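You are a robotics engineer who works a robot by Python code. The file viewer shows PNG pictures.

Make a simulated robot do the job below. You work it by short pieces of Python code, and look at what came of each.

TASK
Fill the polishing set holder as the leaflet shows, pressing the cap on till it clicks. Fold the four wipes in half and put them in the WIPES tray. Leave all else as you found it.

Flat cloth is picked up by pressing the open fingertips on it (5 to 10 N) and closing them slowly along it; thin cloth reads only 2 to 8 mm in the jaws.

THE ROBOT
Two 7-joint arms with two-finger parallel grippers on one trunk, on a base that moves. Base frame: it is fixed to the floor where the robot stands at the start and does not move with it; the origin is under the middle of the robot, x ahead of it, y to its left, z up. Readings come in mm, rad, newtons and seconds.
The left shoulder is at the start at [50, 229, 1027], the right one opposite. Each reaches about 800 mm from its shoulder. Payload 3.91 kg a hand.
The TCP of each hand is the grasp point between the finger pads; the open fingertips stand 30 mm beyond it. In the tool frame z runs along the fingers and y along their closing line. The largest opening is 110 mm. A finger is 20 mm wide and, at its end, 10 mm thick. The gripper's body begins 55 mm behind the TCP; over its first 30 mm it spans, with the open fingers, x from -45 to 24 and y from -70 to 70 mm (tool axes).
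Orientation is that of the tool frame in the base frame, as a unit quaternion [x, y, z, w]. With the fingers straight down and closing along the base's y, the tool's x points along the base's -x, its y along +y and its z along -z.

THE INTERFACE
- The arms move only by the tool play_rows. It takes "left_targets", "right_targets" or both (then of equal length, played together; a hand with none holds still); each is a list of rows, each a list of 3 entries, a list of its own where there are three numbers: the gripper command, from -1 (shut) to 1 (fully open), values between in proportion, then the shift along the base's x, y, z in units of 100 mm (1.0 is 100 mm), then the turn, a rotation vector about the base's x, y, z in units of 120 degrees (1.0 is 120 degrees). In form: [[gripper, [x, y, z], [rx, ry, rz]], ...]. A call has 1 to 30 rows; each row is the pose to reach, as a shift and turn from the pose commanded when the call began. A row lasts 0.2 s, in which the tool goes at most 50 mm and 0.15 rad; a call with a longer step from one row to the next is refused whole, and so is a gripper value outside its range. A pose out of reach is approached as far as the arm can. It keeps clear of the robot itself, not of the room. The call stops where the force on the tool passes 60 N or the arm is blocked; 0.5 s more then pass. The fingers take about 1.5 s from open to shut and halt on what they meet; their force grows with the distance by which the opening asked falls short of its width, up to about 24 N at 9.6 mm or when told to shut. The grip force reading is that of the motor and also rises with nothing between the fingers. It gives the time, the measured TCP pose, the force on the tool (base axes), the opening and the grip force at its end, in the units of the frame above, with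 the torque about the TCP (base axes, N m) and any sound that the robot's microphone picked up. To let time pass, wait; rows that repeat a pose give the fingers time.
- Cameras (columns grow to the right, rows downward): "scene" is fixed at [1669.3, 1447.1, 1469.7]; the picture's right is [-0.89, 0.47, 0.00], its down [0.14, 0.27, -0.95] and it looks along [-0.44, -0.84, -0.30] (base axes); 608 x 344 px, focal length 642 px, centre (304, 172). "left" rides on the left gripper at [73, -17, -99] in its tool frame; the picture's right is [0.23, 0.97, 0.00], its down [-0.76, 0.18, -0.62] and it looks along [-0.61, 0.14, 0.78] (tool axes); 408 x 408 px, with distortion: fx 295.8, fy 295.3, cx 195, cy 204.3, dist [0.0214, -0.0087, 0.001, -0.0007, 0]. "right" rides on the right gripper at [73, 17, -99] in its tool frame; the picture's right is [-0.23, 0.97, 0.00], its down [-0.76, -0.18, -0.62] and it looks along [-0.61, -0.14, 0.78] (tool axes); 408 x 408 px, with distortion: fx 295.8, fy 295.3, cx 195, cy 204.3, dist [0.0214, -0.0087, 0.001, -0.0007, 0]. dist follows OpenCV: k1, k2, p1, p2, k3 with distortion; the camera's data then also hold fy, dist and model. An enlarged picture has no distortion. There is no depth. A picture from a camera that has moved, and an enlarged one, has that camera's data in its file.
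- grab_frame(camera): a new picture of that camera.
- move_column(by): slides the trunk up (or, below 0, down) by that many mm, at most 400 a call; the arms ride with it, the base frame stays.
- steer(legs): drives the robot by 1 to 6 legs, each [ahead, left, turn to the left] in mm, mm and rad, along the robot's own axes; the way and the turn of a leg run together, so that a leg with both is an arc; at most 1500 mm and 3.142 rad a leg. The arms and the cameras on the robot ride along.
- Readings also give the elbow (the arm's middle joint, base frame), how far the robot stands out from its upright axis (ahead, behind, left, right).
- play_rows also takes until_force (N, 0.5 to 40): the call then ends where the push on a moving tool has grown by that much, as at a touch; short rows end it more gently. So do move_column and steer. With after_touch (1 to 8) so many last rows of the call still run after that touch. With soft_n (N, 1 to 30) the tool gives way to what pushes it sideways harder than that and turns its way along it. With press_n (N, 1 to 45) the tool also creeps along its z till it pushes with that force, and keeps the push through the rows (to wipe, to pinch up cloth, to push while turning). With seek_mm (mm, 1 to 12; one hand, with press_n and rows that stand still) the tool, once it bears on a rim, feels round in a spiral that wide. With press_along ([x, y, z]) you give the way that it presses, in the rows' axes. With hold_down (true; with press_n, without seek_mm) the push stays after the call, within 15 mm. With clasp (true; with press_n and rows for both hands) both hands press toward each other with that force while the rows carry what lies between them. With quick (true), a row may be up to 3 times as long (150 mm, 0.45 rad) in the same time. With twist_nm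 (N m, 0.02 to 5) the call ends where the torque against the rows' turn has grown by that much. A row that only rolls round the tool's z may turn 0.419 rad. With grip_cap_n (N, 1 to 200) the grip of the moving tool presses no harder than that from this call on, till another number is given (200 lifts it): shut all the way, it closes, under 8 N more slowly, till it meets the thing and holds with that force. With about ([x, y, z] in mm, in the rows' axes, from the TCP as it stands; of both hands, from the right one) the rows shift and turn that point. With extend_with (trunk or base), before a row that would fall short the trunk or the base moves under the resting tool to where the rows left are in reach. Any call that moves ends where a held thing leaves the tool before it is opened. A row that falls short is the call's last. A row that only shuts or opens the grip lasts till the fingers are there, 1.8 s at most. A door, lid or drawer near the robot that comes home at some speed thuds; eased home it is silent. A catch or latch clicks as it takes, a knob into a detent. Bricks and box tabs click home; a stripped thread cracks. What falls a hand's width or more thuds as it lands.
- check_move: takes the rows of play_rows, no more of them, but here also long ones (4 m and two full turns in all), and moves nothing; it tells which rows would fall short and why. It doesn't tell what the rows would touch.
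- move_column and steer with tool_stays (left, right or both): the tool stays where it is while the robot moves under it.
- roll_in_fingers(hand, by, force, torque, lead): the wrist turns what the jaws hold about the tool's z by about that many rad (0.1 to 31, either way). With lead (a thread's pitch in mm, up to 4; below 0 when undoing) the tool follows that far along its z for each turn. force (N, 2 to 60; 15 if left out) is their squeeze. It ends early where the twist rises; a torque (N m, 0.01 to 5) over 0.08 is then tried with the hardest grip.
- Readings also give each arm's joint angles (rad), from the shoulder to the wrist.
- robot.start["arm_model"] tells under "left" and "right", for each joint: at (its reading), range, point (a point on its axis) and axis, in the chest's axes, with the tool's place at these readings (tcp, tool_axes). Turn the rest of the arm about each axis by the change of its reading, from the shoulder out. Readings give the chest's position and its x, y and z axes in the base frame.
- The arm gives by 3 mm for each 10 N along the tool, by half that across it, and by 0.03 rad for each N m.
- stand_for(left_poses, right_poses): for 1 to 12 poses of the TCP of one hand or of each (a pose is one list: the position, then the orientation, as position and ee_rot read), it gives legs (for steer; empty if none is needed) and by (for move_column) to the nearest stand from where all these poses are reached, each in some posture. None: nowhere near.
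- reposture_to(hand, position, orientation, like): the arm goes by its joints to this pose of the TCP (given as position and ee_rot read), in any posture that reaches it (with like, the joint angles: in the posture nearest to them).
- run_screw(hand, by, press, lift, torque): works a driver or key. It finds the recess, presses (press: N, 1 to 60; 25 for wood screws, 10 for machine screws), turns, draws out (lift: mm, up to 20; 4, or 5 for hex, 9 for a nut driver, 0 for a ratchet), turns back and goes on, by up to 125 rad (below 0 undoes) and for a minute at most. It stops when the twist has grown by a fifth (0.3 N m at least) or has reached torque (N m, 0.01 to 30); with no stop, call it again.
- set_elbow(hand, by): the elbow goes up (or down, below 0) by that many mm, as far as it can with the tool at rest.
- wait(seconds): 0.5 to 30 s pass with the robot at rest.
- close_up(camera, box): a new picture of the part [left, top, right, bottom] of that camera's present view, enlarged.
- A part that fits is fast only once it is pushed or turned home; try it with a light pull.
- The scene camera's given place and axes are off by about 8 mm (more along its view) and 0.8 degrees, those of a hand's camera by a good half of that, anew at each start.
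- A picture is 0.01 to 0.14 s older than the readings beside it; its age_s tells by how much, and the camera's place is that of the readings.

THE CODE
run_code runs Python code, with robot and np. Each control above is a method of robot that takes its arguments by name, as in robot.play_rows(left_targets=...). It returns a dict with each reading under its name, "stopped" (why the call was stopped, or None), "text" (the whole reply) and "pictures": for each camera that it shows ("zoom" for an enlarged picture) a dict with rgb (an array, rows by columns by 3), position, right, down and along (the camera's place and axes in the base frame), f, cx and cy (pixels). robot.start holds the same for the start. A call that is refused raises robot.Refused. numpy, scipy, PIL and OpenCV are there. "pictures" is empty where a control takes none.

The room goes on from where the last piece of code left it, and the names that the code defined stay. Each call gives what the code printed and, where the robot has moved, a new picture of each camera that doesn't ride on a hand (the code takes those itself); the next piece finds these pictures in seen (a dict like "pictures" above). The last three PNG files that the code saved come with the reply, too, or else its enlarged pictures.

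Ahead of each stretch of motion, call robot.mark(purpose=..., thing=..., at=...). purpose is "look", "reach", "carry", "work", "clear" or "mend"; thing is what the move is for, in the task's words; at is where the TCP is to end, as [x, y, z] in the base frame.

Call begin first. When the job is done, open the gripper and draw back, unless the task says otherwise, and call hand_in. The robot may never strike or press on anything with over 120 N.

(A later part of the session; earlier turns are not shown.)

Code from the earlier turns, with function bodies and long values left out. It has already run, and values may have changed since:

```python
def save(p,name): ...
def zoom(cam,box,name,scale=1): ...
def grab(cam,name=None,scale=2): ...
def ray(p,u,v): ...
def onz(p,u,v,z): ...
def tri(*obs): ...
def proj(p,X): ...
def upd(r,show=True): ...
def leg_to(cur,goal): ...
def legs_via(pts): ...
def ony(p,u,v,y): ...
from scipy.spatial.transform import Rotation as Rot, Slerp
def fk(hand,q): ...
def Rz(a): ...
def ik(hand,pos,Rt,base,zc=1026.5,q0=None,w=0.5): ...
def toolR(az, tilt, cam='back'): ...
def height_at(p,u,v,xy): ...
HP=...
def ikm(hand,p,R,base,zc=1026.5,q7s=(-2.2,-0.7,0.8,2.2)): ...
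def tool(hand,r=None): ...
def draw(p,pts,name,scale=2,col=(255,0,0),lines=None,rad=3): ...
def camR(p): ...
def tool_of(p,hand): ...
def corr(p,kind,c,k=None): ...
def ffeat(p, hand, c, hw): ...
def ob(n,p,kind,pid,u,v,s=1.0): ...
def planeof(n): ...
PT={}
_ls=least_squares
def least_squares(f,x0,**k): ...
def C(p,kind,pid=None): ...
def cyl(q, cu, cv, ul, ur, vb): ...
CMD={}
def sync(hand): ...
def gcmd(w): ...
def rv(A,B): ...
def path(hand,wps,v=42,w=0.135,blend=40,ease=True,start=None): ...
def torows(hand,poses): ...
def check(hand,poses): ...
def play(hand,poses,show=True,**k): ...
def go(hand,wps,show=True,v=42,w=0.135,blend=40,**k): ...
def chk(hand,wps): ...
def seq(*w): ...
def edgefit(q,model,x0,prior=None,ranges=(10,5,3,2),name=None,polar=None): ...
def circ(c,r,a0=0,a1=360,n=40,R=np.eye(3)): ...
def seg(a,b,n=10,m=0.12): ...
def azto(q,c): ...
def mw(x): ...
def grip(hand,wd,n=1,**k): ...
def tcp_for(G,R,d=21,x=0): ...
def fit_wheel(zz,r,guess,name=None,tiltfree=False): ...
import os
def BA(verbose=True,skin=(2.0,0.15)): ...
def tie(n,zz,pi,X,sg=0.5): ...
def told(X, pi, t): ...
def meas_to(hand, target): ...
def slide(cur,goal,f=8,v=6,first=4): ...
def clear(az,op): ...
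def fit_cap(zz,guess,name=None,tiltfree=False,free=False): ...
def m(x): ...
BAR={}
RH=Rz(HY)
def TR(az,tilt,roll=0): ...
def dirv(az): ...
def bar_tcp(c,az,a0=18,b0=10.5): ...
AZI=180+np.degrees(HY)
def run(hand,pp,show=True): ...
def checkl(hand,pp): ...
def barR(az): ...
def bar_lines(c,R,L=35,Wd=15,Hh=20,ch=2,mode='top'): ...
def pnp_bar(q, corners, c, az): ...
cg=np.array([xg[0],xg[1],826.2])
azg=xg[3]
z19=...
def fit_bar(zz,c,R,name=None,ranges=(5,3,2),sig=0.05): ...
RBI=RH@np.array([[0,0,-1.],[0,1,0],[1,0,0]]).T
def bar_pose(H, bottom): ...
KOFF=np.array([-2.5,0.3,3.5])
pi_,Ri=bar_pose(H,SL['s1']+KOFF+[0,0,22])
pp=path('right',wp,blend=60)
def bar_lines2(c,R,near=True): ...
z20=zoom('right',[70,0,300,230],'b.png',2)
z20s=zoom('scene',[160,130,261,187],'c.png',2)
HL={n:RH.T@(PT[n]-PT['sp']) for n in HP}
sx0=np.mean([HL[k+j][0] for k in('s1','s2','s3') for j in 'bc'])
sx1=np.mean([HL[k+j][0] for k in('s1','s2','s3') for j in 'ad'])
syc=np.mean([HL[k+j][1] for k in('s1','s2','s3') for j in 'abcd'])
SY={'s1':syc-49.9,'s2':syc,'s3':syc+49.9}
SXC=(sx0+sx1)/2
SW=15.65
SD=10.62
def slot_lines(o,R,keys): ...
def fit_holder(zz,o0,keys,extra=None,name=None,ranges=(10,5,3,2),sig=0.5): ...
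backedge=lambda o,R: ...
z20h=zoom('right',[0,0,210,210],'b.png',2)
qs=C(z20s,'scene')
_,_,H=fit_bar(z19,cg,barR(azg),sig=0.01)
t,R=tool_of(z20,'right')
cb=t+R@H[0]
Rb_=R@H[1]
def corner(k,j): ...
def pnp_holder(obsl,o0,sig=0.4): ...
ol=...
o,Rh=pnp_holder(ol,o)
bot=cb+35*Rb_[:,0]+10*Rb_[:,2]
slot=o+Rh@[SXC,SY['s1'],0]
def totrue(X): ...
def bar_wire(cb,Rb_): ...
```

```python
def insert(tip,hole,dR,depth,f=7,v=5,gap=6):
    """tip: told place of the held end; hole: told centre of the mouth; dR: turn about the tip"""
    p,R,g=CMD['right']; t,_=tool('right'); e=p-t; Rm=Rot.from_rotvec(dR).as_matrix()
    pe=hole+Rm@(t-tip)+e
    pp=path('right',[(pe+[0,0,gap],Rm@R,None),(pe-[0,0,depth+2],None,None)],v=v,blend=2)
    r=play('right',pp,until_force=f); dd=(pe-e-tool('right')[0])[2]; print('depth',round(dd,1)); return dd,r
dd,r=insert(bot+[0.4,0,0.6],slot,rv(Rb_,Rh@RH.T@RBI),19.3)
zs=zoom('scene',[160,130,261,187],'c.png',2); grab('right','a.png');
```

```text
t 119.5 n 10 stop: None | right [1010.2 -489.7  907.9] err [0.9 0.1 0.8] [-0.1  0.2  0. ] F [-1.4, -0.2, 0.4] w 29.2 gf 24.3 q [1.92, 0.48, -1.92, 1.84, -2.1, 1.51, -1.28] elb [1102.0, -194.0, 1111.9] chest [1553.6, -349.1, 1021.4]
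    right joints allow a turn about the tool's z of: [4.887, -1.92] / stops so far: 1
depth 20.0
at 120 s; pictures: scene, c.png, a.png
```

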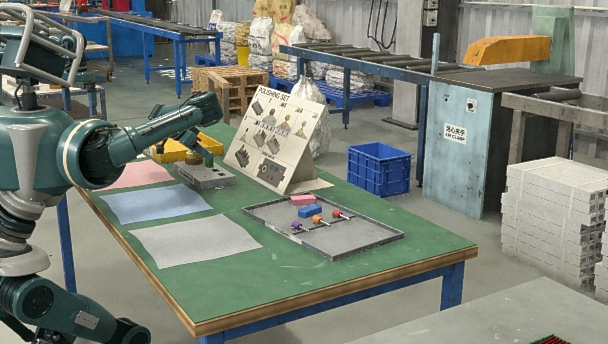

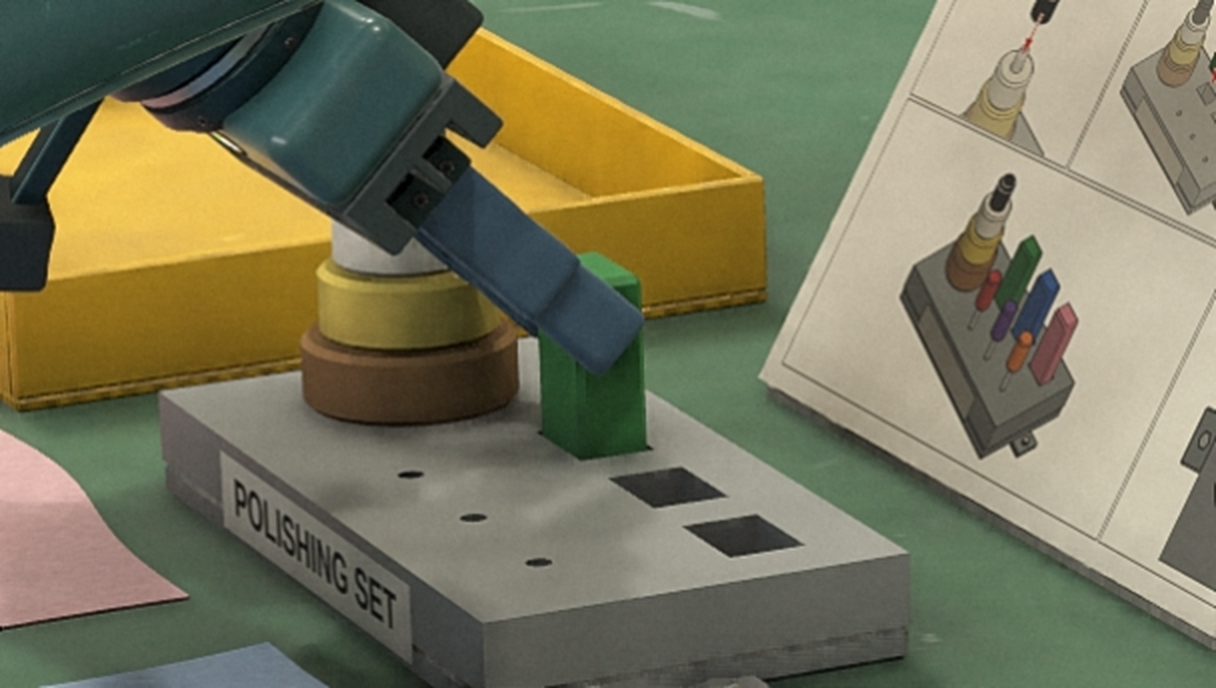

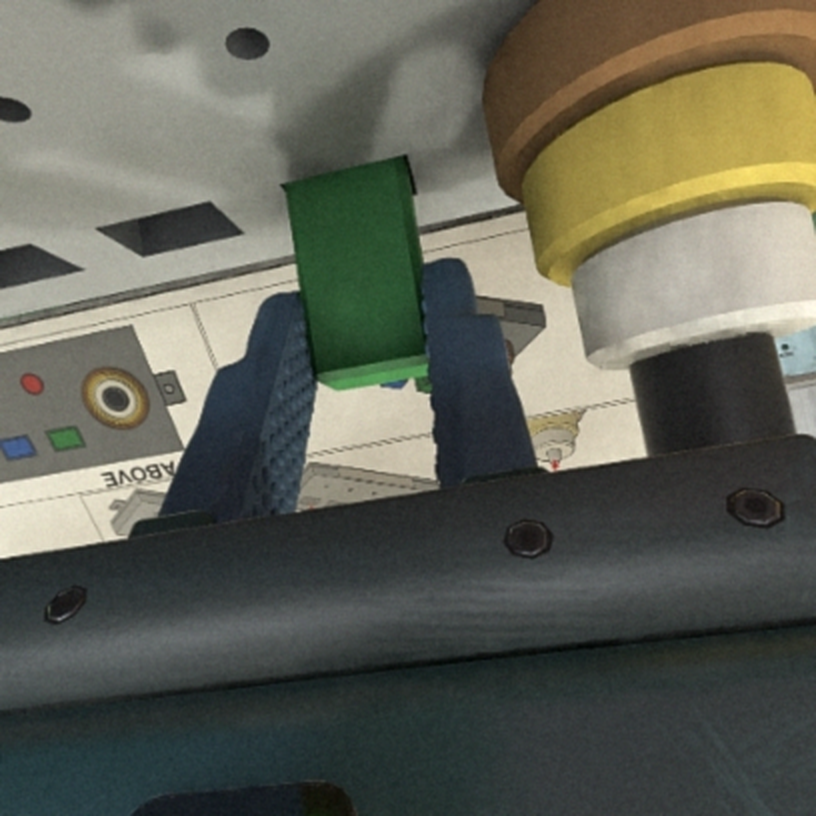

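```python
t,R=tool('right'); cb=t+R@H[0]; Rb_=R@H[1]; BOT1=cb+35*Rb_[:,0]+10*Rb_[:,2]; RBT=Rb_.copy(); print(BOT1, np.degrees(rv(RBI,RBT)))
z21=zoom('right',[0,0,210,210],'tmp.png',2); os.remove('tmp.png')
p0=CMD['right'][0]; Ri=CMD['right'][1]
c,az=BAR['blue']; gt=bar_tcp(c,az,17); pre=gt-30*dirv(az)+[0,0,50]; print(gt,pre)
ins=t+RH@[0,50,42]
for m1,m2 in(([995,-370,985],[945,-190,970]),([975,-370,985],[900,-150,960])):
    A=[(p0+[15,10,55],Ri,0),(m1,TR(184,45,45),0),(m2,TR(190,45,115),0),(pre,TR(az,45,180),0),(gt,None,0)]
    B=[(gt+[0,-5,70],None,0),(m2,TR(190,45,115),0),(np.array(m1)+[0,20,0],TR(184,45,45),0),(ins+[0,0,25],TR(AZI,45),0),(ins,None,0)]
    seq(*A); seq(*A,*B)
```

```text
[ 987.8 -490.9  834. ] [-0.2  0.6  0.2]
[909.4  -0.8 858.6] [937.8   8.8 908.6]
every row is in reach
every row is in reach
every row is in reach
every row is in reach
at 120 s; pictures: scene, 218_zoom.png
```

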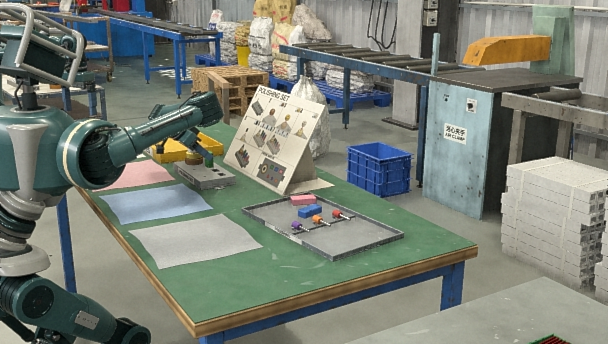

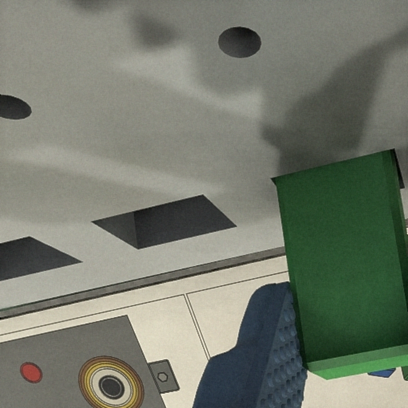

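```python
m1,m2=[995,-370,985],[945,-190,970]
wp=[(p0+[12,2,58],Ri,None),(m1,TR(184,45,45),None),(m2,TR(190,45,115),None),(pre,TR(az,45,180),43)]
pp=path('right',wp,blend=32,start=[p0,Ri,38]); txt=checkl('right',pp); print(len(pp),txt)
if txt.startswith('every'):
    robot.mark(purpose='clear',thing='green bar',at=(p0+[12,2,58]).tolist())
    grip('right',38.,show=False)
    robot.mark(purpose='reach',thing='blue bar',at=gt.tolist())
    run('right',pp)
    pr22=grab('right','a.png'); z22=zoom('right',[115,25,255,165],'b.png',2); zs=zoom('scene',[160,130,261,187],'c.png',2)
```

```text
24 every row is in reach
t 125.3 n 24 stop: None | right [938.9   9.  908.1] err [ 1.1  0.2 -0.5] [-0.1 -0.1  0.1] F [-0.6, 0.1, -1.4] w 41.2 gf 0.1 q [2.05, 2.02, -1.78, 1.84, -1.71, 1.05, 0.0] elb [1347.1, 128.0, 966.0] chest [1553.5, -349.3, 1023.2]
    right joints allow a turn about the tool's z of: [2.967, -2.967] / stops so far: 1
at 125 s; pictures: scene, a.png, b.png, c.png
```

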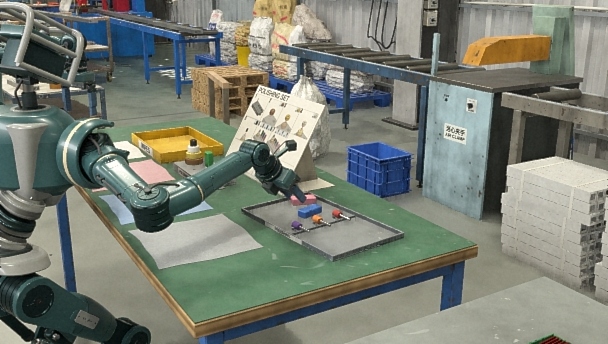

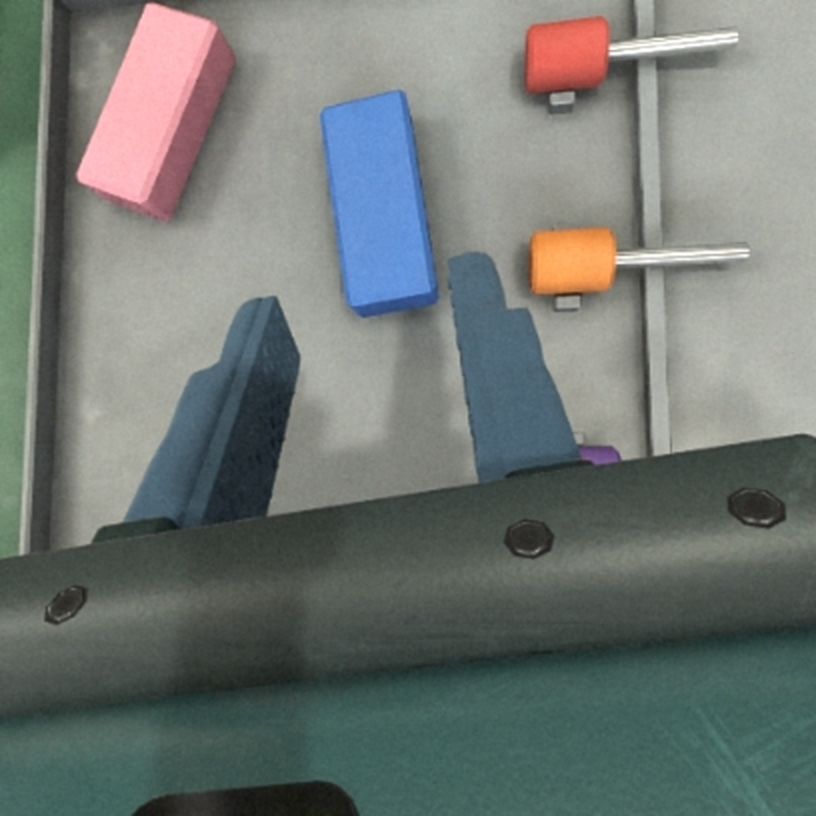

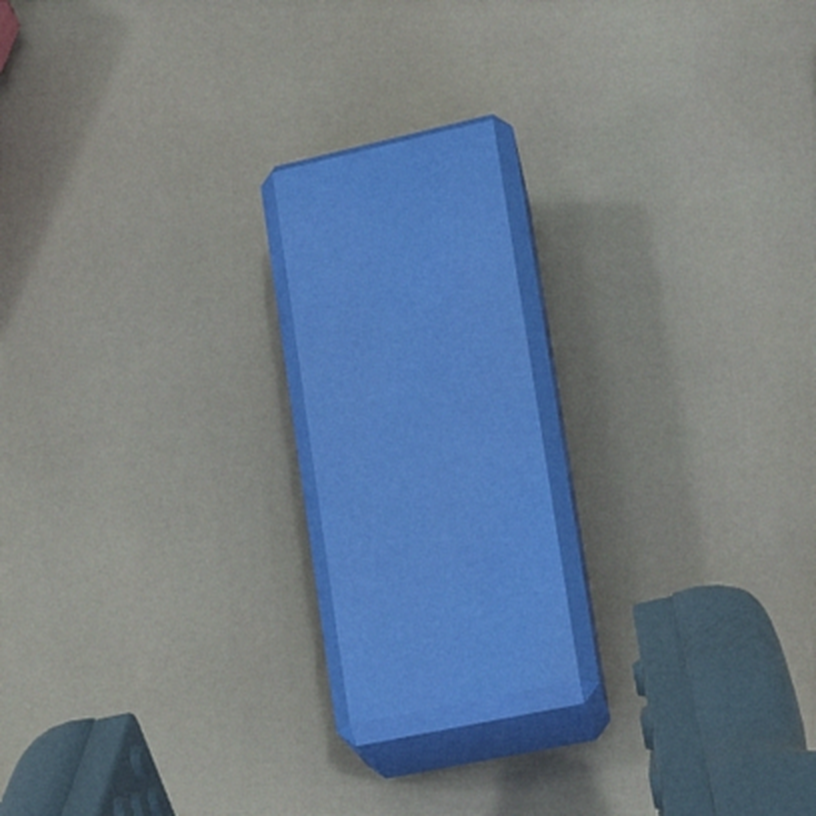

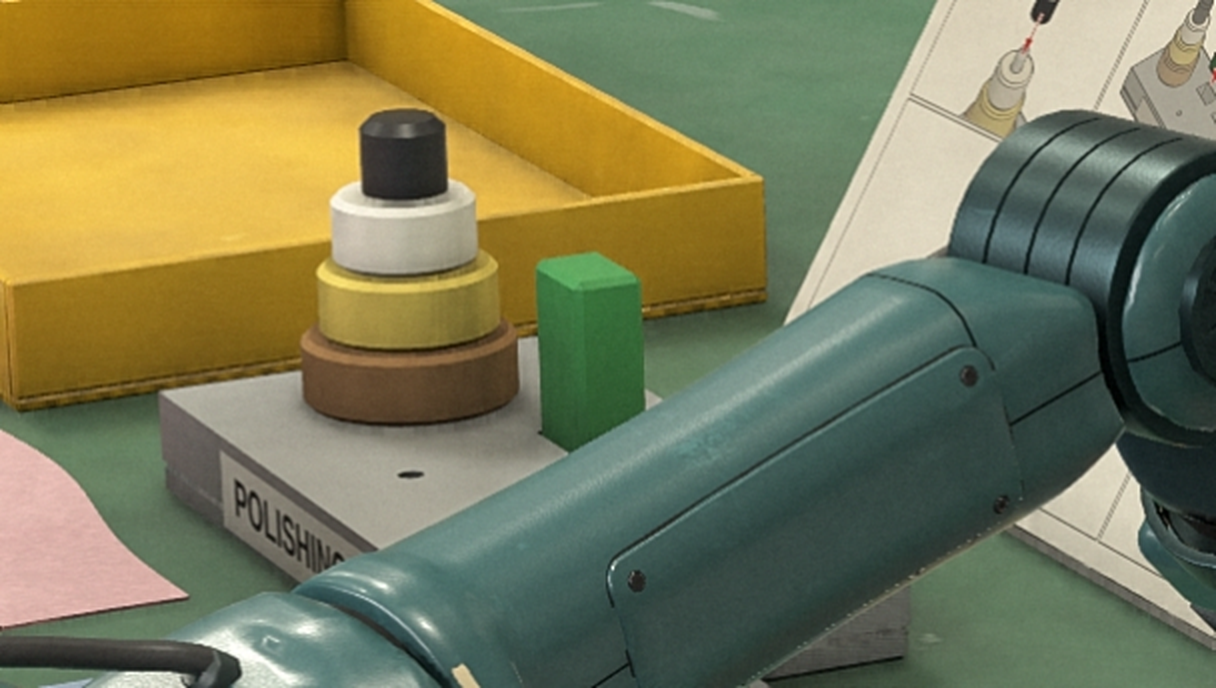

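```python
z22p=zoom('right',[240,0,400,160],'c.png',2)
q=C(z22,'right')
x0=pnp_bar(q,[(352,728),(581,682),(494,119),(274,171)],*BAR['blue'])
cb,Rb_,_=fit_bar(z22,x0[:3],barR(x0[3]),sig=0.004,ranges=(3,2,2),name='a.png')
azb=np.degrees(np.arctan2(Rb_[1,0],Rb_[0,0]))%360; print(cb,azb)
def pick_bar(cb,azb,nm,zfl):
    Rg=TR(azb,45,180); c=np.array([cb[0],cb[1],zfl])
    gt=bar_tcp(c,azb,a0=17,b0=10.3); tg=gt+CMD['right'][0]-tool('right')[0]
    pp=path('right',[(tg-9*dirv(azb)+[0,0,24],Rg,None),(tg,None,None)],v=22,blend=12); pp+=[[tg,Rg,0.]]
    txt=check('right',pp); print(txt)
    if not txt.startswith('every'): return None
    robot.mark(purpose='reach',thing=nm,at=gt.tolist())
    play('right',pp)
    z=zoom('right',[70,0,300,230],'b.png',2)
    return fit_bar(z,c,barR(azb),sig=0.01,name='b.png')[2]
if abs(cb[2]-827)<3: H=pick_bar(cb,azb,'blue bar',cb[2])
```

```text
pnp [871.6 -13.5 827.6 198. ] [-1.  -0.6  0.8  0.   0.5 -0.2 -0.4  0.8]
fit [870.9, -13.99, 826.43, -0.0, -0.0, -0.0] n 68 / 72 med 0.01
 rot deg [-0.01, -0.23, -0.01] centre in tool [ -0.    1.5 101. ]
[870.9 -14.  826.4] 197.98648026271894
every row is in reach
t 127.0 n 5 stop: None | right [908.7  -2.2 858.2] err [ 1.6 -0.1 -0.3] [ 0.1 -0.1 -0.1] F [-0.7, 0.2, -0.9] w 29.2 gf 23.7 q [1.99, 1.93, -1.94, 1.75, -1.74, 0.84, 0.06] elb [1324.0, 125.0, 980.0] chest [1553.5, -349.3, 1023.2]
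    right joints allow a turn about the tool's z of: [2.967, -2.967] / stops so far: 1
fit [871.79, -13.09, 828.69, 0.01, 0.04, 0.01] n 56 / 72 med 0.17
 rot deg [0.49, 2.03, 0.66] centre in tool [13.5  2.1 40.9]
at 127 s; pictures: scene, c.png, a.png, b.png
```

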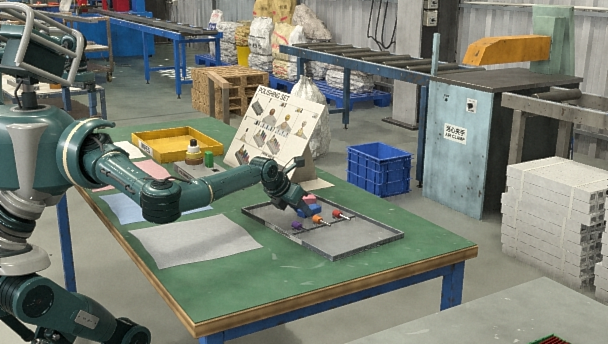

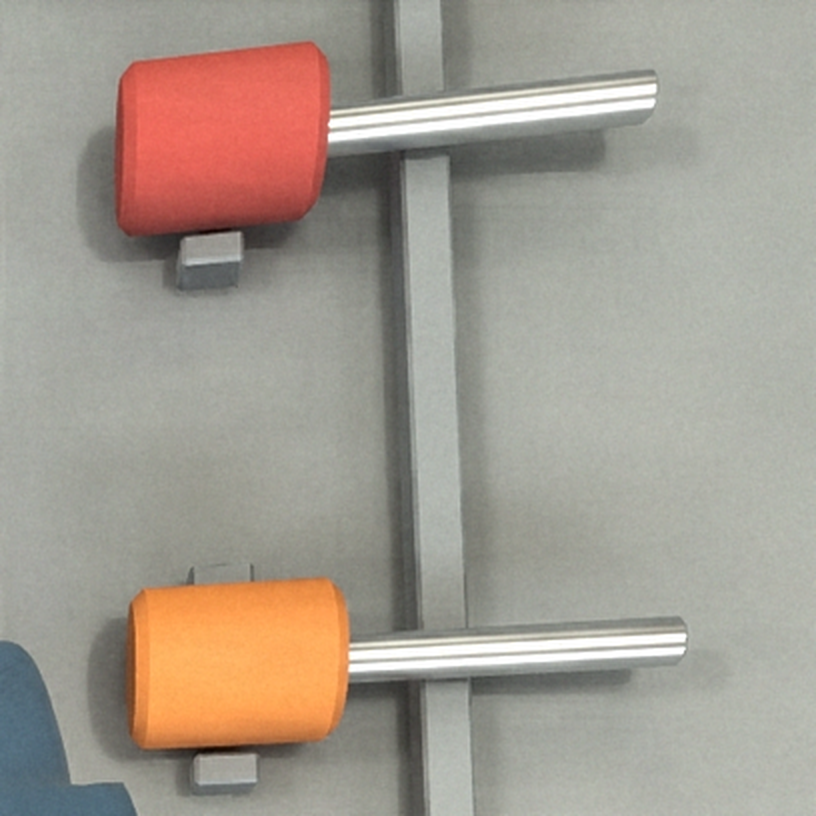

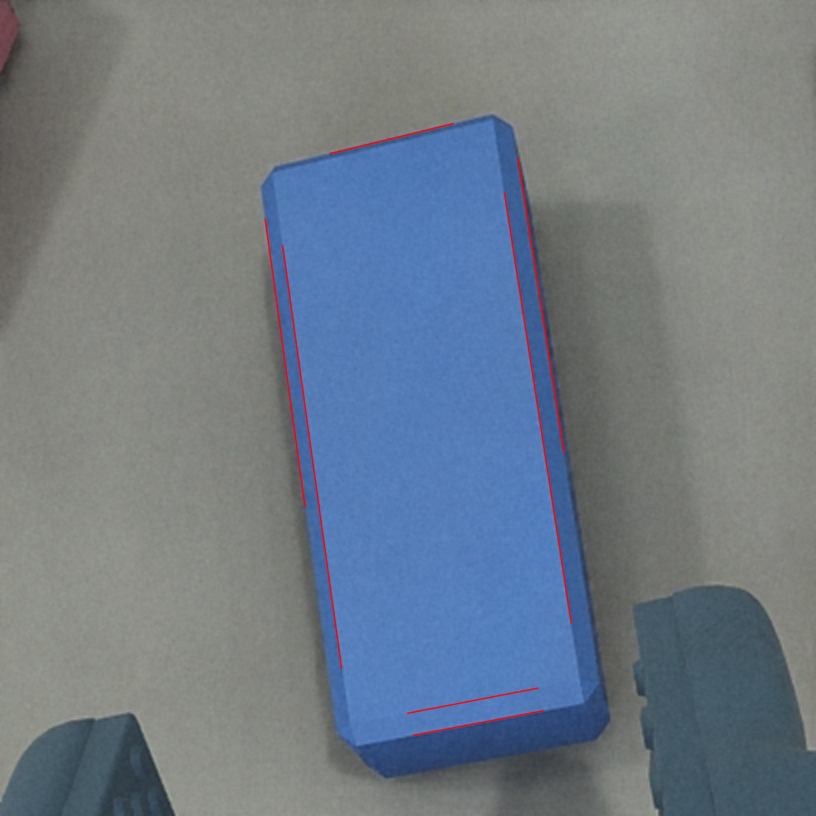

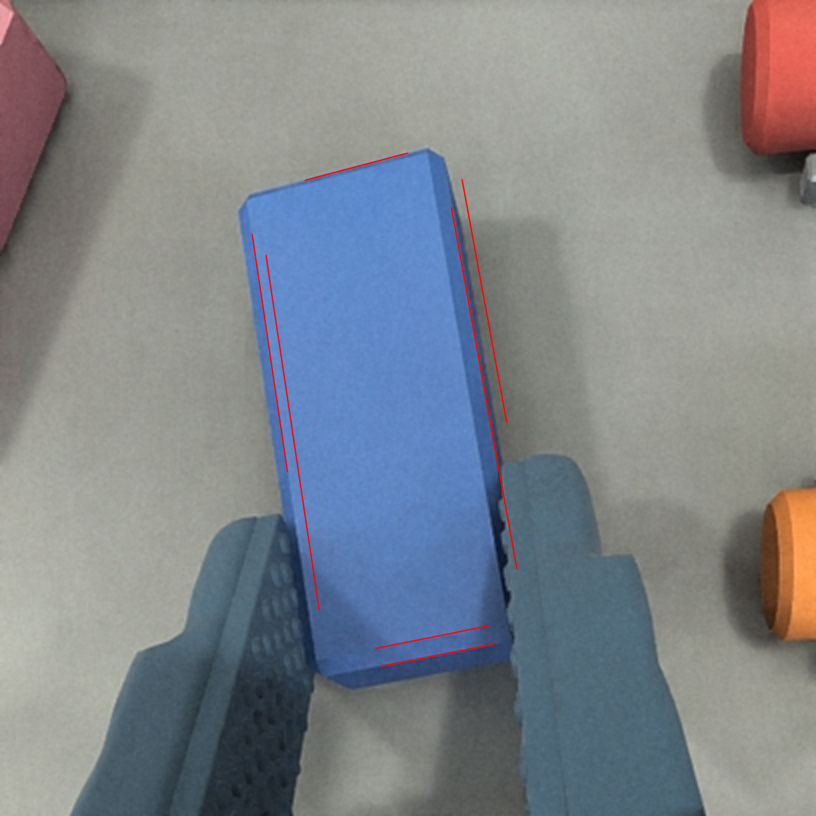

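```python
_,_,HG=fit_bar(z19,cg,barR(azg),sig=0.01)
z23=zoom('right',[70,0,300,230],'b.png',2); t,R=tool('right')
_,_,H=fit_bar(z23,t+R@HG[0]+0.5*(R@HG[1])[:,0],R@HG[1],sig=0.003,ranges=(2,1.5,1.5),name='a.png')
def bar_pose(H,bottom):
    Rt=RBT@H[1].T; c=np.asarray(bottom)-35*RBT[:,0]-10*RBT[:,2]; return c-Rt@H[0],Rt
pi_,Ri=bar_pose(H,BOT1+RH@[0,49.9,20.5+20]); print(pi_,np.degrees(rv(TR(AZI,45),Ri)))
p0=CMD['right'][0]; pi_=pi_+[-1.1,0,0.4]
wp=[(p0+[0,-5,70],None,None),(m2,TR(190,45,115),None),([995,-345,985],TR(184,45,40),None),(pi_+[0,0,25],Ri,None),(pi_,Ri,None)]
pp=path('right',wp,blend=60); txt=checkl('right',pp); print(len(pp),txt)
if txt.startswith('every') and np.linalg.norm(H[0]-HG[0])<1.5:
    robot.mark(purpose='carry',thing='blue bar',at=(pi_-[0,0,41]).tolist())
    run('right',pp)
    z24=zoom('right',[0,0,260,260],'b.png',2); z24s=zoom('scene',[160,130,261,187],'c.png',2)
```

```text
fit [776.36, 165.58, 826.45, 0.0, 0.0, 0.0] n 71 / 72 med 0.05
 rot deg [0.06, 0.22, 0.02] centre in tool [12.3  0.1 43. ]
fit [870.79, -14.0, 826.61, -0.0, -0.0, 0.0] n 37 / 72 med 0.09
 rot deg [-0.01, -0.01, 0.02] centre in tool [12.7  1.5 43. ]
[1007.3 -438.6  948.7] [ 0.1  0.4 -0.1]
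25 every row is in reach
t 132.5 n 25 stop: None | right [1007.1 -439.2  948.9] err [ 0.9 -0.6 -0.2] [-0.2  0.1 -0. ] F [-0.6, 0.1, -1.8] w 29.2 gf 24.6 q [2.0, 0.65, -1.88, 1.98, -2.06, 1.55, -1.36] elb [1106.9, -137.0, 1123.9] chest [1553.5, -349.1, 1021.9]
    right joints allow a turn about the tool's z of: [4.712, -1.745] / stops so far: 1
at 132 s; pictures: scene, a.png, b.png, c.png
```

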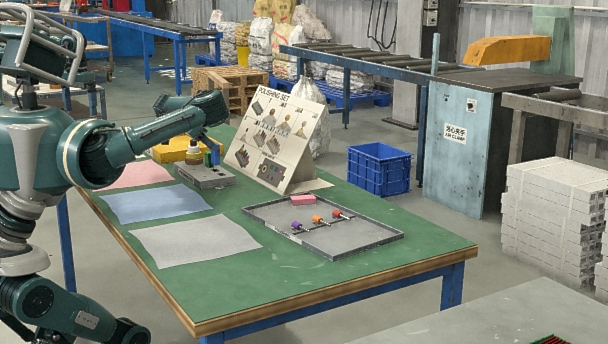

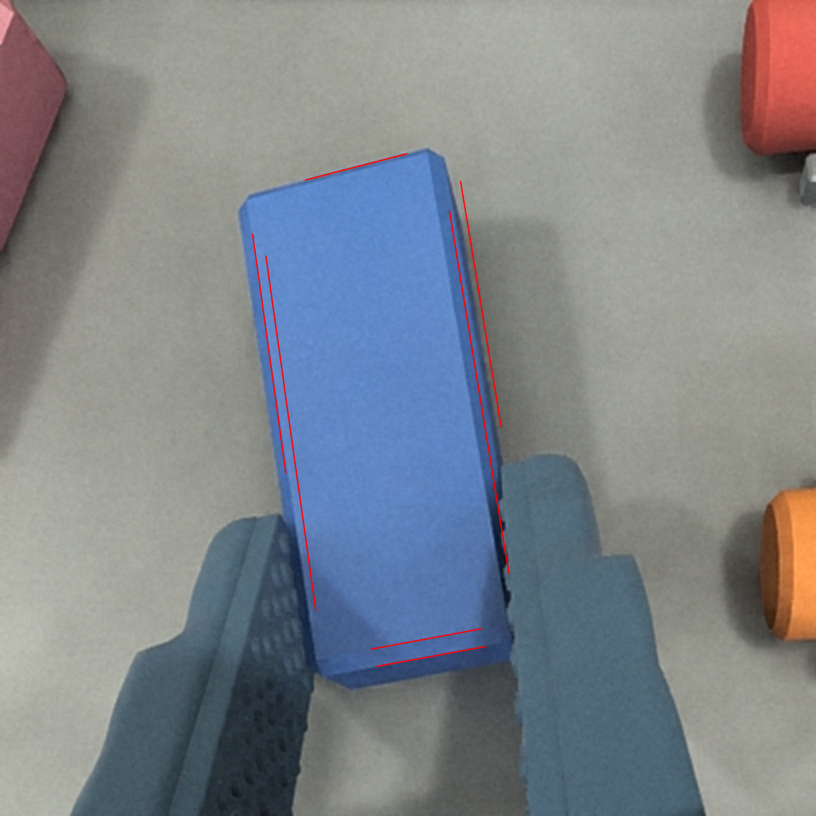

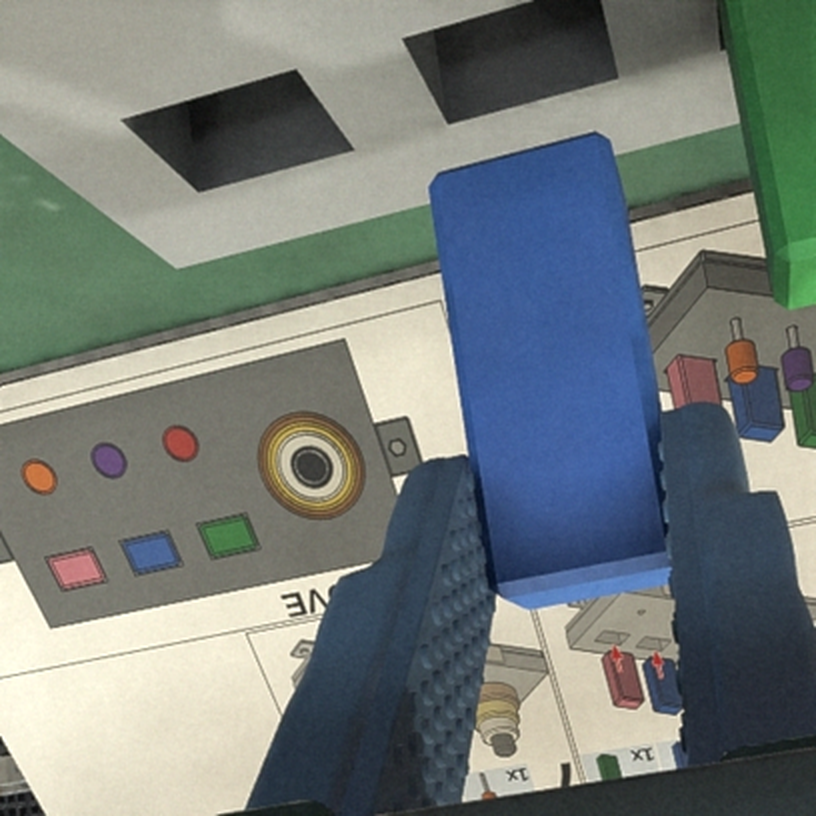

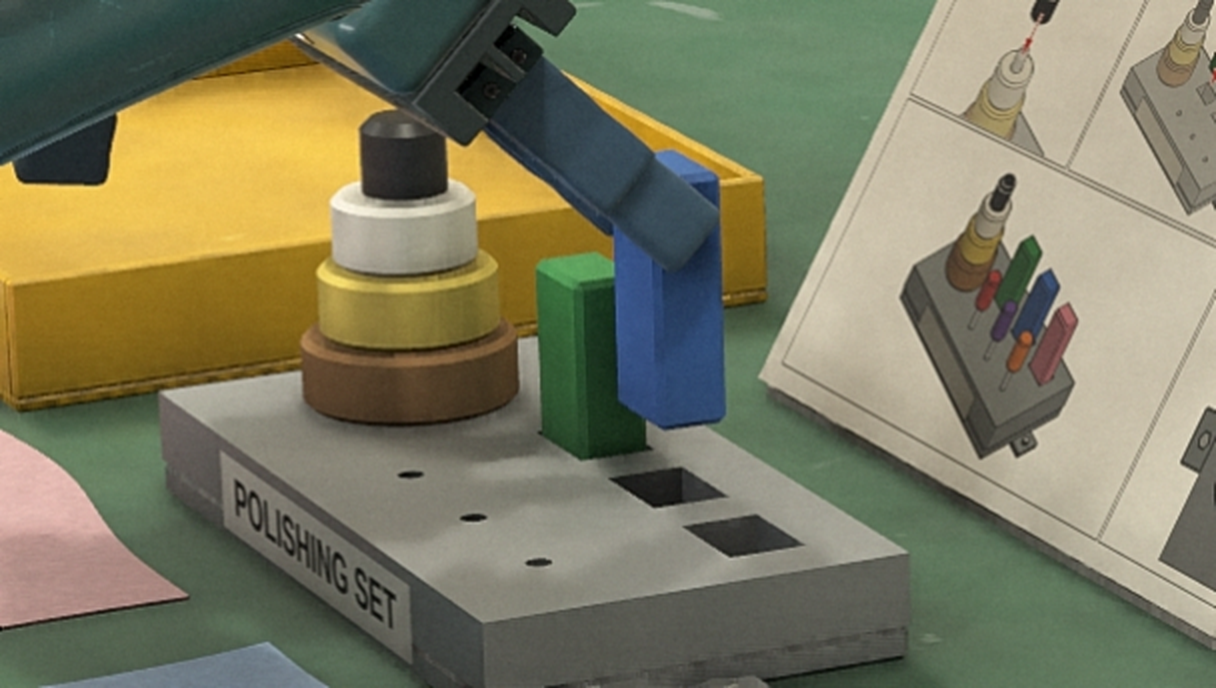

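```python
print(tool_of(z24,'right')[0]-tool('right')[0], tool_of(z23,'right')[0]-np.array([908.7,-2.2,858.2]), tool_of(z20,'right')[0]-np.array([1010.9,-492.2,950.6]))
t,R=tool_of(z23,'right')
_,_,H=fit_bar(z23,t+R@HG[0]+0.5*(R@HG[1])[:,0],R@HG[1],sig=0.003,ranges=(2,1.5,1.5))
t,R=tool_of(z24,'right'); cb=t+R@H[0]; Rb_=R@H[1]
ol=[(z24,corner(k[:2],k[2]),uv) for k,uv in dict(s2d=(402,39),s2c=(448,124),s2b=(619,77),s3d=(121,120),s3a=(297,70),s3b=(355,150),s3c=(199,192)).items()]+[(z24,HL['cBR'],(176,268))]
o,Rh=pnp_holder(ol,o)
bot=cb+35*Rb_[:,0]+10*Rb_[:,2]; slot=o+Rh@[SXC,SY['s2'],0]
print('bottom',bot,'slot',slot,'turn needed',np.degrees(rv(Rb_,Rh@RH.T@RBI)).round(2).tolist())
draw(C(z24s,'scene'),[],'c.png',lines=bar_wire(cb,Rb_))
```

```text
[-0.5  0.6  0.3] [-0.  -1.1 -0.2] [-0.7  0.5  0.3]
fit [871.07, -15.42, 826.29, -0.0, -0.0, 0.01] n 70 / 72 med 0.02
 rot deg [-0.01, -0.1, 0.34] centre in tool [12.6  0.1 43.3]
res [ 2.  -0.   1.  -0.5 -0.5  0.5  0.1  0.3 -1.2  0.2 -1.7 -0.4 -1.  -0.3  1.5  0.2  0.1  0.2 -0.2] rot [0.05, 0.08, -0.07] offset [-1.9  2.   3. ]
bottom [ 984.3 -439.9  874.9] slot [ 986.1 -441.2  854.5] turn needed [0.11, -0.41, -0.12]
at 132 s; pictures: c.png
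```

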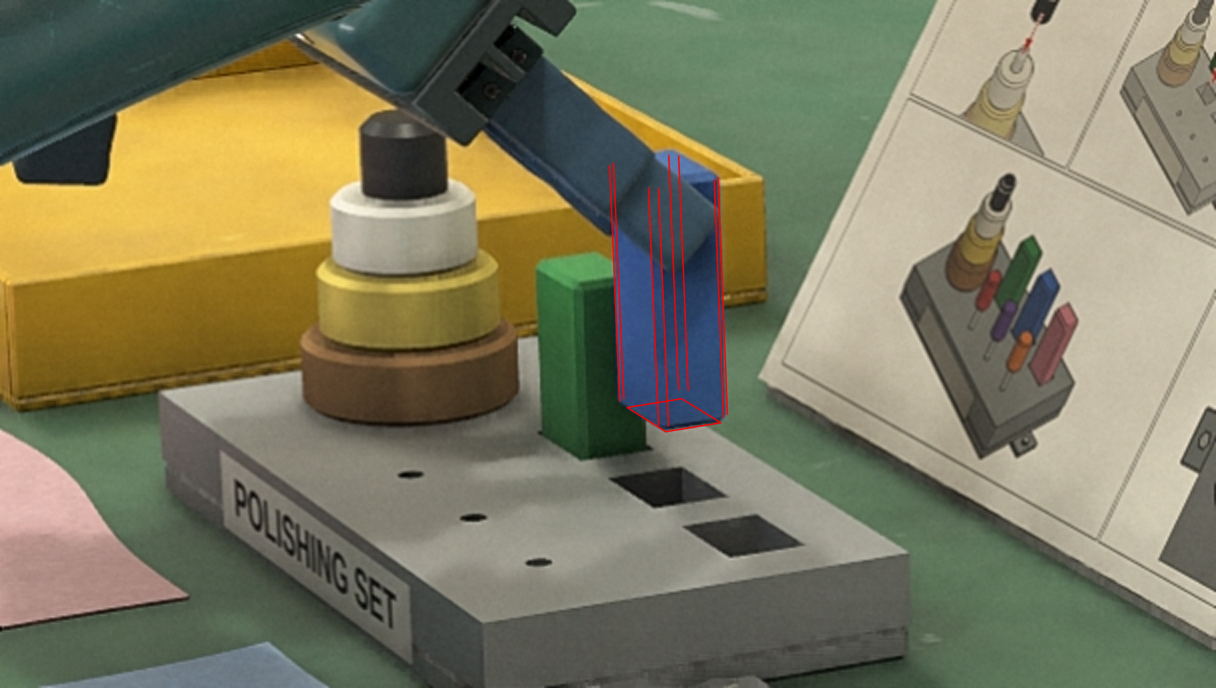

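```python
dd,r=insert(bot+[0.2,0,0.4],slot,rv(Rb_,Rh@RH.T@RBI),19.8)
z=zoom('right',[0,0,260,260],'b.png',2); t,R=tool_of(z,'right'); cb=t+R@H[0]; Rb_=R@H[1]; BOT2=cb+35*Rb_[:,0]+10*Rb_[:,2]; RBT=Rb_.copy(); print(BOT2)
p0=CMD['right'][0]; Ri=CMD['right'][1]
q=C(pr22,'right'); x0=pnp_bar(q,[(82,178),(143,203),(212,21),(153,6)],*BAR['pink']); BAR['pink']=(np.array([x0[0],x0[1],826.5]),x0[3])
c,az=BAR['pink']; gt=bar_tcp(c,az,17); pre=gt-30*dirv(az)+[0,0,50]; print(gt,pre)
m1,m2=[1000,-330,985],[955,-215,970]
wp=[(p0+[12,1,58],Ri,None),(m1,TR(180,45,50),None),(m2,TR(175,45,120),None),(pre,TR(az,45,180),40)]
pp=path('right',wp,blend=32,start=[p0,Ri,36]); txt=checkl('right',pp+[[gt,TR(az,45,180),40]]); print(len(pp),txt)
if txt.startswith('every') and dd>18.5:
    robot.mark(purpose='clear',thing='blue bar',at=(p0+[12,1,58]).tolist())
    grip('right',36.,show=False)
    robot.mark(purpose='reach',thing='pink bar',at=gt.tolist())
    run('right',pp)
    z25=zoom('right',[100,15,260,175],'a.png',2)
```

```text
t 134.7 n 10 stop: None | right [1008.  -440.4  908.6] err [ 0.7 -0.4  1.9] [-0.1  0.  -0.1] F [-0.5, 0.0, 0.8] w 29.2 gf 24.4 q [1.93, 0.64, -1.92, 1.99, -2.13, 1.52, -1.3] elb [1101.1, -144.0, 1106.0] chest [1553.6, -349.1, 1021.9]
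    right joints allow a turn about the tool's z of: [4.712, -1.92] / stops so far: 1
depth 19.7
[ 985.6 -440.7  834.2]
pnp [847.6 -98.6 830.4 168.3] [-0.7  0.5  0.4 -1.2  1.4  1.  -1.2 -0.3]
[ 886.  -106.6  858.2] [ 915.3 -112.7  908.2]
27 every row is in reach
t 141.2 n 27 stop: None | right [ 916.9 -113.   908.2] err [ 1.6 -0.3 -0. ] [-0.3 -0.  -0.1] F [-0.8, 0.3, -1.2] w 39.2 gf 0.1 q [1.76, 1.6, -1.69, 2.04, -2.27, 1.33, 1.23] elb [1237.8, 93.0, 1022.1] chest [1553.5, -349.2, 1021.9]
    right joints allow a turn about the tool's z of: [1.745, -4.189] / stops so far: 1
at 141 s; pictures: scene, b.png, a.png
```

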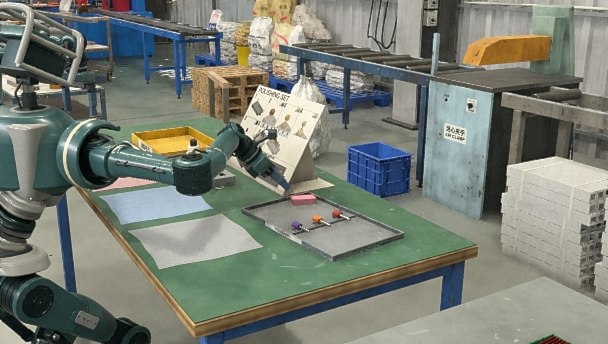

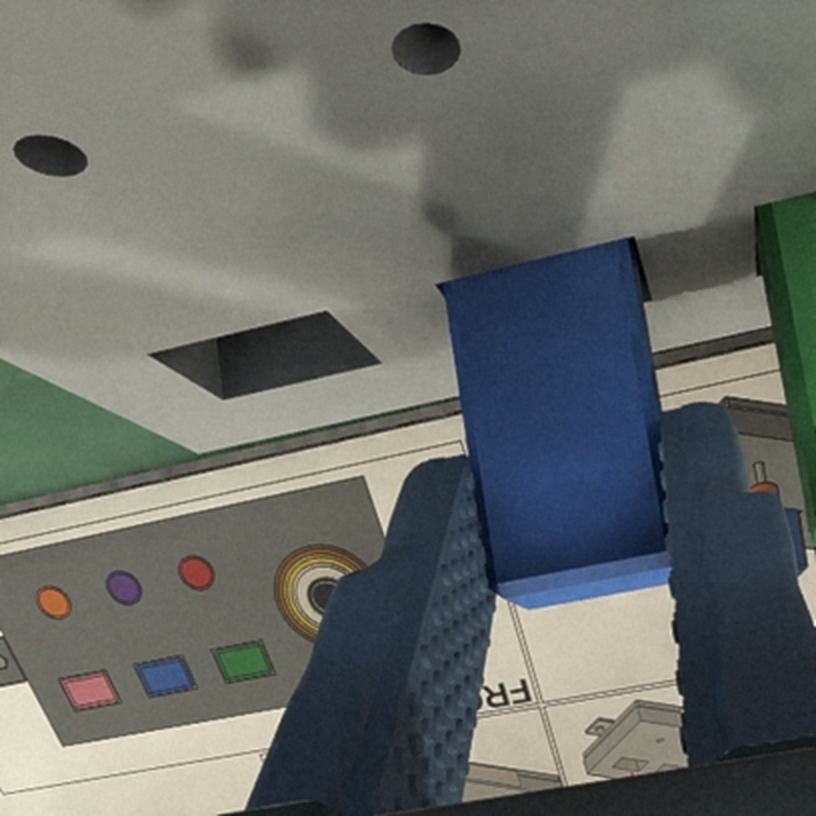

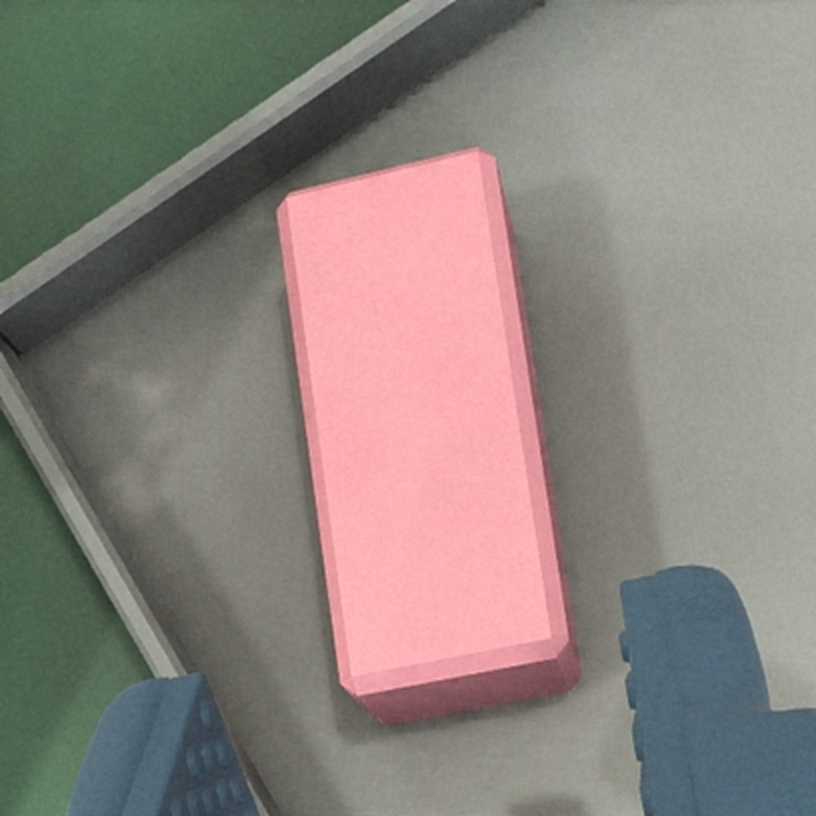

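```python
q=C(z25,'right')
x0=pnp_bar(q,[(351,673),(552,637),(478,152),(288,197)],*BAR['pink'])
cb,Rb_,_=fit_bar(z25,x0[:3],barR(x0[3]),sig=0.004,ranges=(3,2,2))
azb=np.degrees(np.arctan2(Rb_[1,0],Rb_[0,0]))%360
wl=[Rb_.T@(onz(q,u/2,v/2,cb[2]+13)-cb) for u,v in((186,675),(5,362))]; print(cb,azb,wl)
s_at=lambda a: wl[0][1]+(wl[1][1]-wl[0][1])*(a-wl[0][0])/(wl[1][0]-wl[0][0]); print('wall at finger',s_at(-36),s_at(-20))
def pick_bar(cb,azb,nm,zfl):
    Rg=TR(azb,45,180); c=np.array([cb[0],cb[1],zfl])
    gt=bar_tcp(c,azb,a0=17,b0=10.3); tg=gt+CMD['right'][0]-tool_of(zoom('right',[70,0,300,230],'b.png'),'right')[0]
    pp=path('right',[(tg-9*dirv(azb)+[0,0,24],Rg,None),(tg,None,None)],v=22,blend=12); pp+=[[tg,Rg,0.]]
    txt=check('right',pp); print(txt)
    if not txt.startswith('every'): return None
    robot.mark(purpose='reach',thing=nm,at=gt.tolist())
    play('right',pp)
    z=zoom('right',[70,0,300,230],'b.png',2); t,R=tool_of(z,'right')
    return fit_bar(z,t+R@HG[0],R@HG[1],sig=0.003,ranges=(3,2,1.5),name='b.png')[2]
if abs(cb[2]-827)<3.5 and s_at(-36)>33: H=pick_bar(cb,azb,'pink bar',cb[2])
```

```text
pnp [ 843.5 -101.6  825.5  167.1] [ 0.3  0.6 -0.6 -0.5  0.3 -0.4  0.1  0.3]
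fit [844.15, -101.7, 826.35, 0.0, 0.0, 0.0] n 72 / 72 med 0.01
 rot deg [0.01, 0.02, 0.12] centre in tool [  1.   -2.3 102.6]
[ 844.2 -101.7  826.3] 167.23819832857865 [array([-26. ,  37.1,  13. ]), array([23.9, 57.9, 13. ])]
wall at finger 32.96074497659824 39.626051938568125
at 141 s; pictures: none, as the robot has not moved
```

```python
def pick_bar(cb,azb,nm,zfl,op):
    Rg=TR(azb,45,180); c=np.array([cb[0],cb[1],zfl])
    gt=bar_tcp(c,azb,a0=18,b0=10.3); tg=gt+CMD['right'][0]-tool_of(z25,'right')[0]
    pp=path('right',[(tg-9*dirv(azb)+[0,0,26],Rg,op),(tg,None,None)],v=20,blend=12); pp+=[[tg,Rg,0.]]
    txt=check('right',pp); print(txt)
    if not txt.startswith('every'): return None
    robot.mark(purpose='reach',thing=nm,at=gt.tolist())
    play('right',pp)
    z=zoom('right',[70,0,300,230],'b.png',2); t,R=tool_of(z,'right')
    return fit_bar(z,t+R@HG[0]-(R@HG[1])[:,0]*0.8,R@HG[1],sig=0.003,ranges=(3,2,1.5),name='b.png')[2]
H=pick_bar(cb,azb,'pink bar',cb[2],36)
```

```text
every row is in reach
t 143.1 n 6 stop: None | right [ 881.6 -108.9  857.7] err [ 1.3 -0.1 -0.3] [-0.1  0.1  0.1] F [-0.7, 0.5, -0.9] w 29.2 gf 23.9 q [1.66, 1.52, -1.75, 1.9, -2.35, 1.17, 1.3] elb [1218.0, 80.2, 1021.2] chest [1553.5, -349.1, 1021.9]
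    right joints allow a turn about the tool's z of: [1.571, -4.189] / stops so far: 1
fit [843.46, -101.34, 826.41, 0.0, 0.0, 0.0] n 72 / 72 med 0.01
 rot deg [0.01, 0.02, 0.01] centre in tool [12.3  0.1 42.4]
at 143 s; pictures: scene, b.png
```

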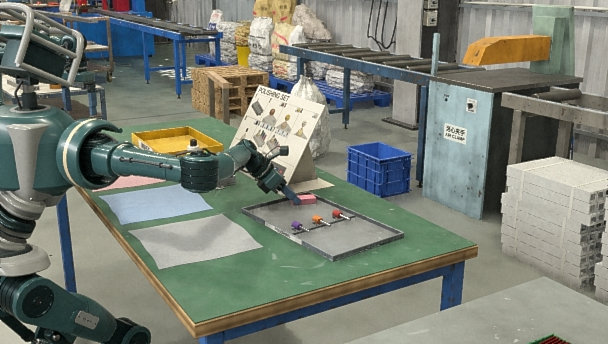

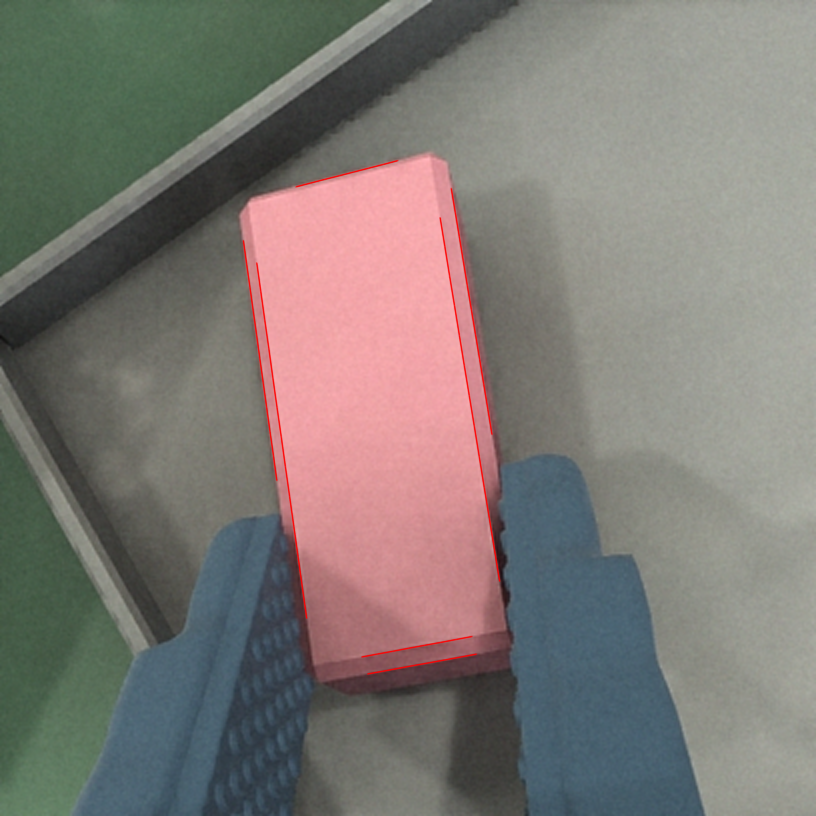

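```python
pi_,Ri=bar_pose(H,BOT2+RH@[0.3,49.9,20.5+20]); pi_=pi_+[-0.4,0,0]
p0=CMD['right'][0]
wp=[(p0+[12,-3,70],None,None),([960,-200,970],TR(174,45,120),None),([1000,-310,980],TR(180,45,45),None),(pi_+[0,0,25],Ri,None),(pi_,Ri,None)]
pp=path('right',wp,blend=60); txt=checkl('right',pp); print(len(pp),txt)
if txt.startswith('every'):
    robot.mark(purpose='carry',thing='pink bar',at=(pi_-[0,0,41]).tolist())
    run('right',pp)
    z26=zoom('right',[0,0,260,260],'b.png',2); z26s=zoom('scene',[160,130,261,187],'c.png',2)
```

```text
28 every row is in reach
t 149.2 n 28 stop: None | right [1005.6 -390.7  947.9] err [ 1.4 -0.5 -0.4] [ 0.2  0.3 -0.1] F [-0.3, -0.2, -1.7] w 29.2 gf 24.5 q [2.02, 0.82, -1.87, 2.09, -2.08, 1.57, -1.42] elb [1113.8, -87.9, 1113.0] chest [1553.6, -349.2, 1021.1]
    right joints allow a turn about the tool's z of: [4.712, -1.745] / stops so far: 1
at 149 s; pictures: scene, b.png, c.png
```

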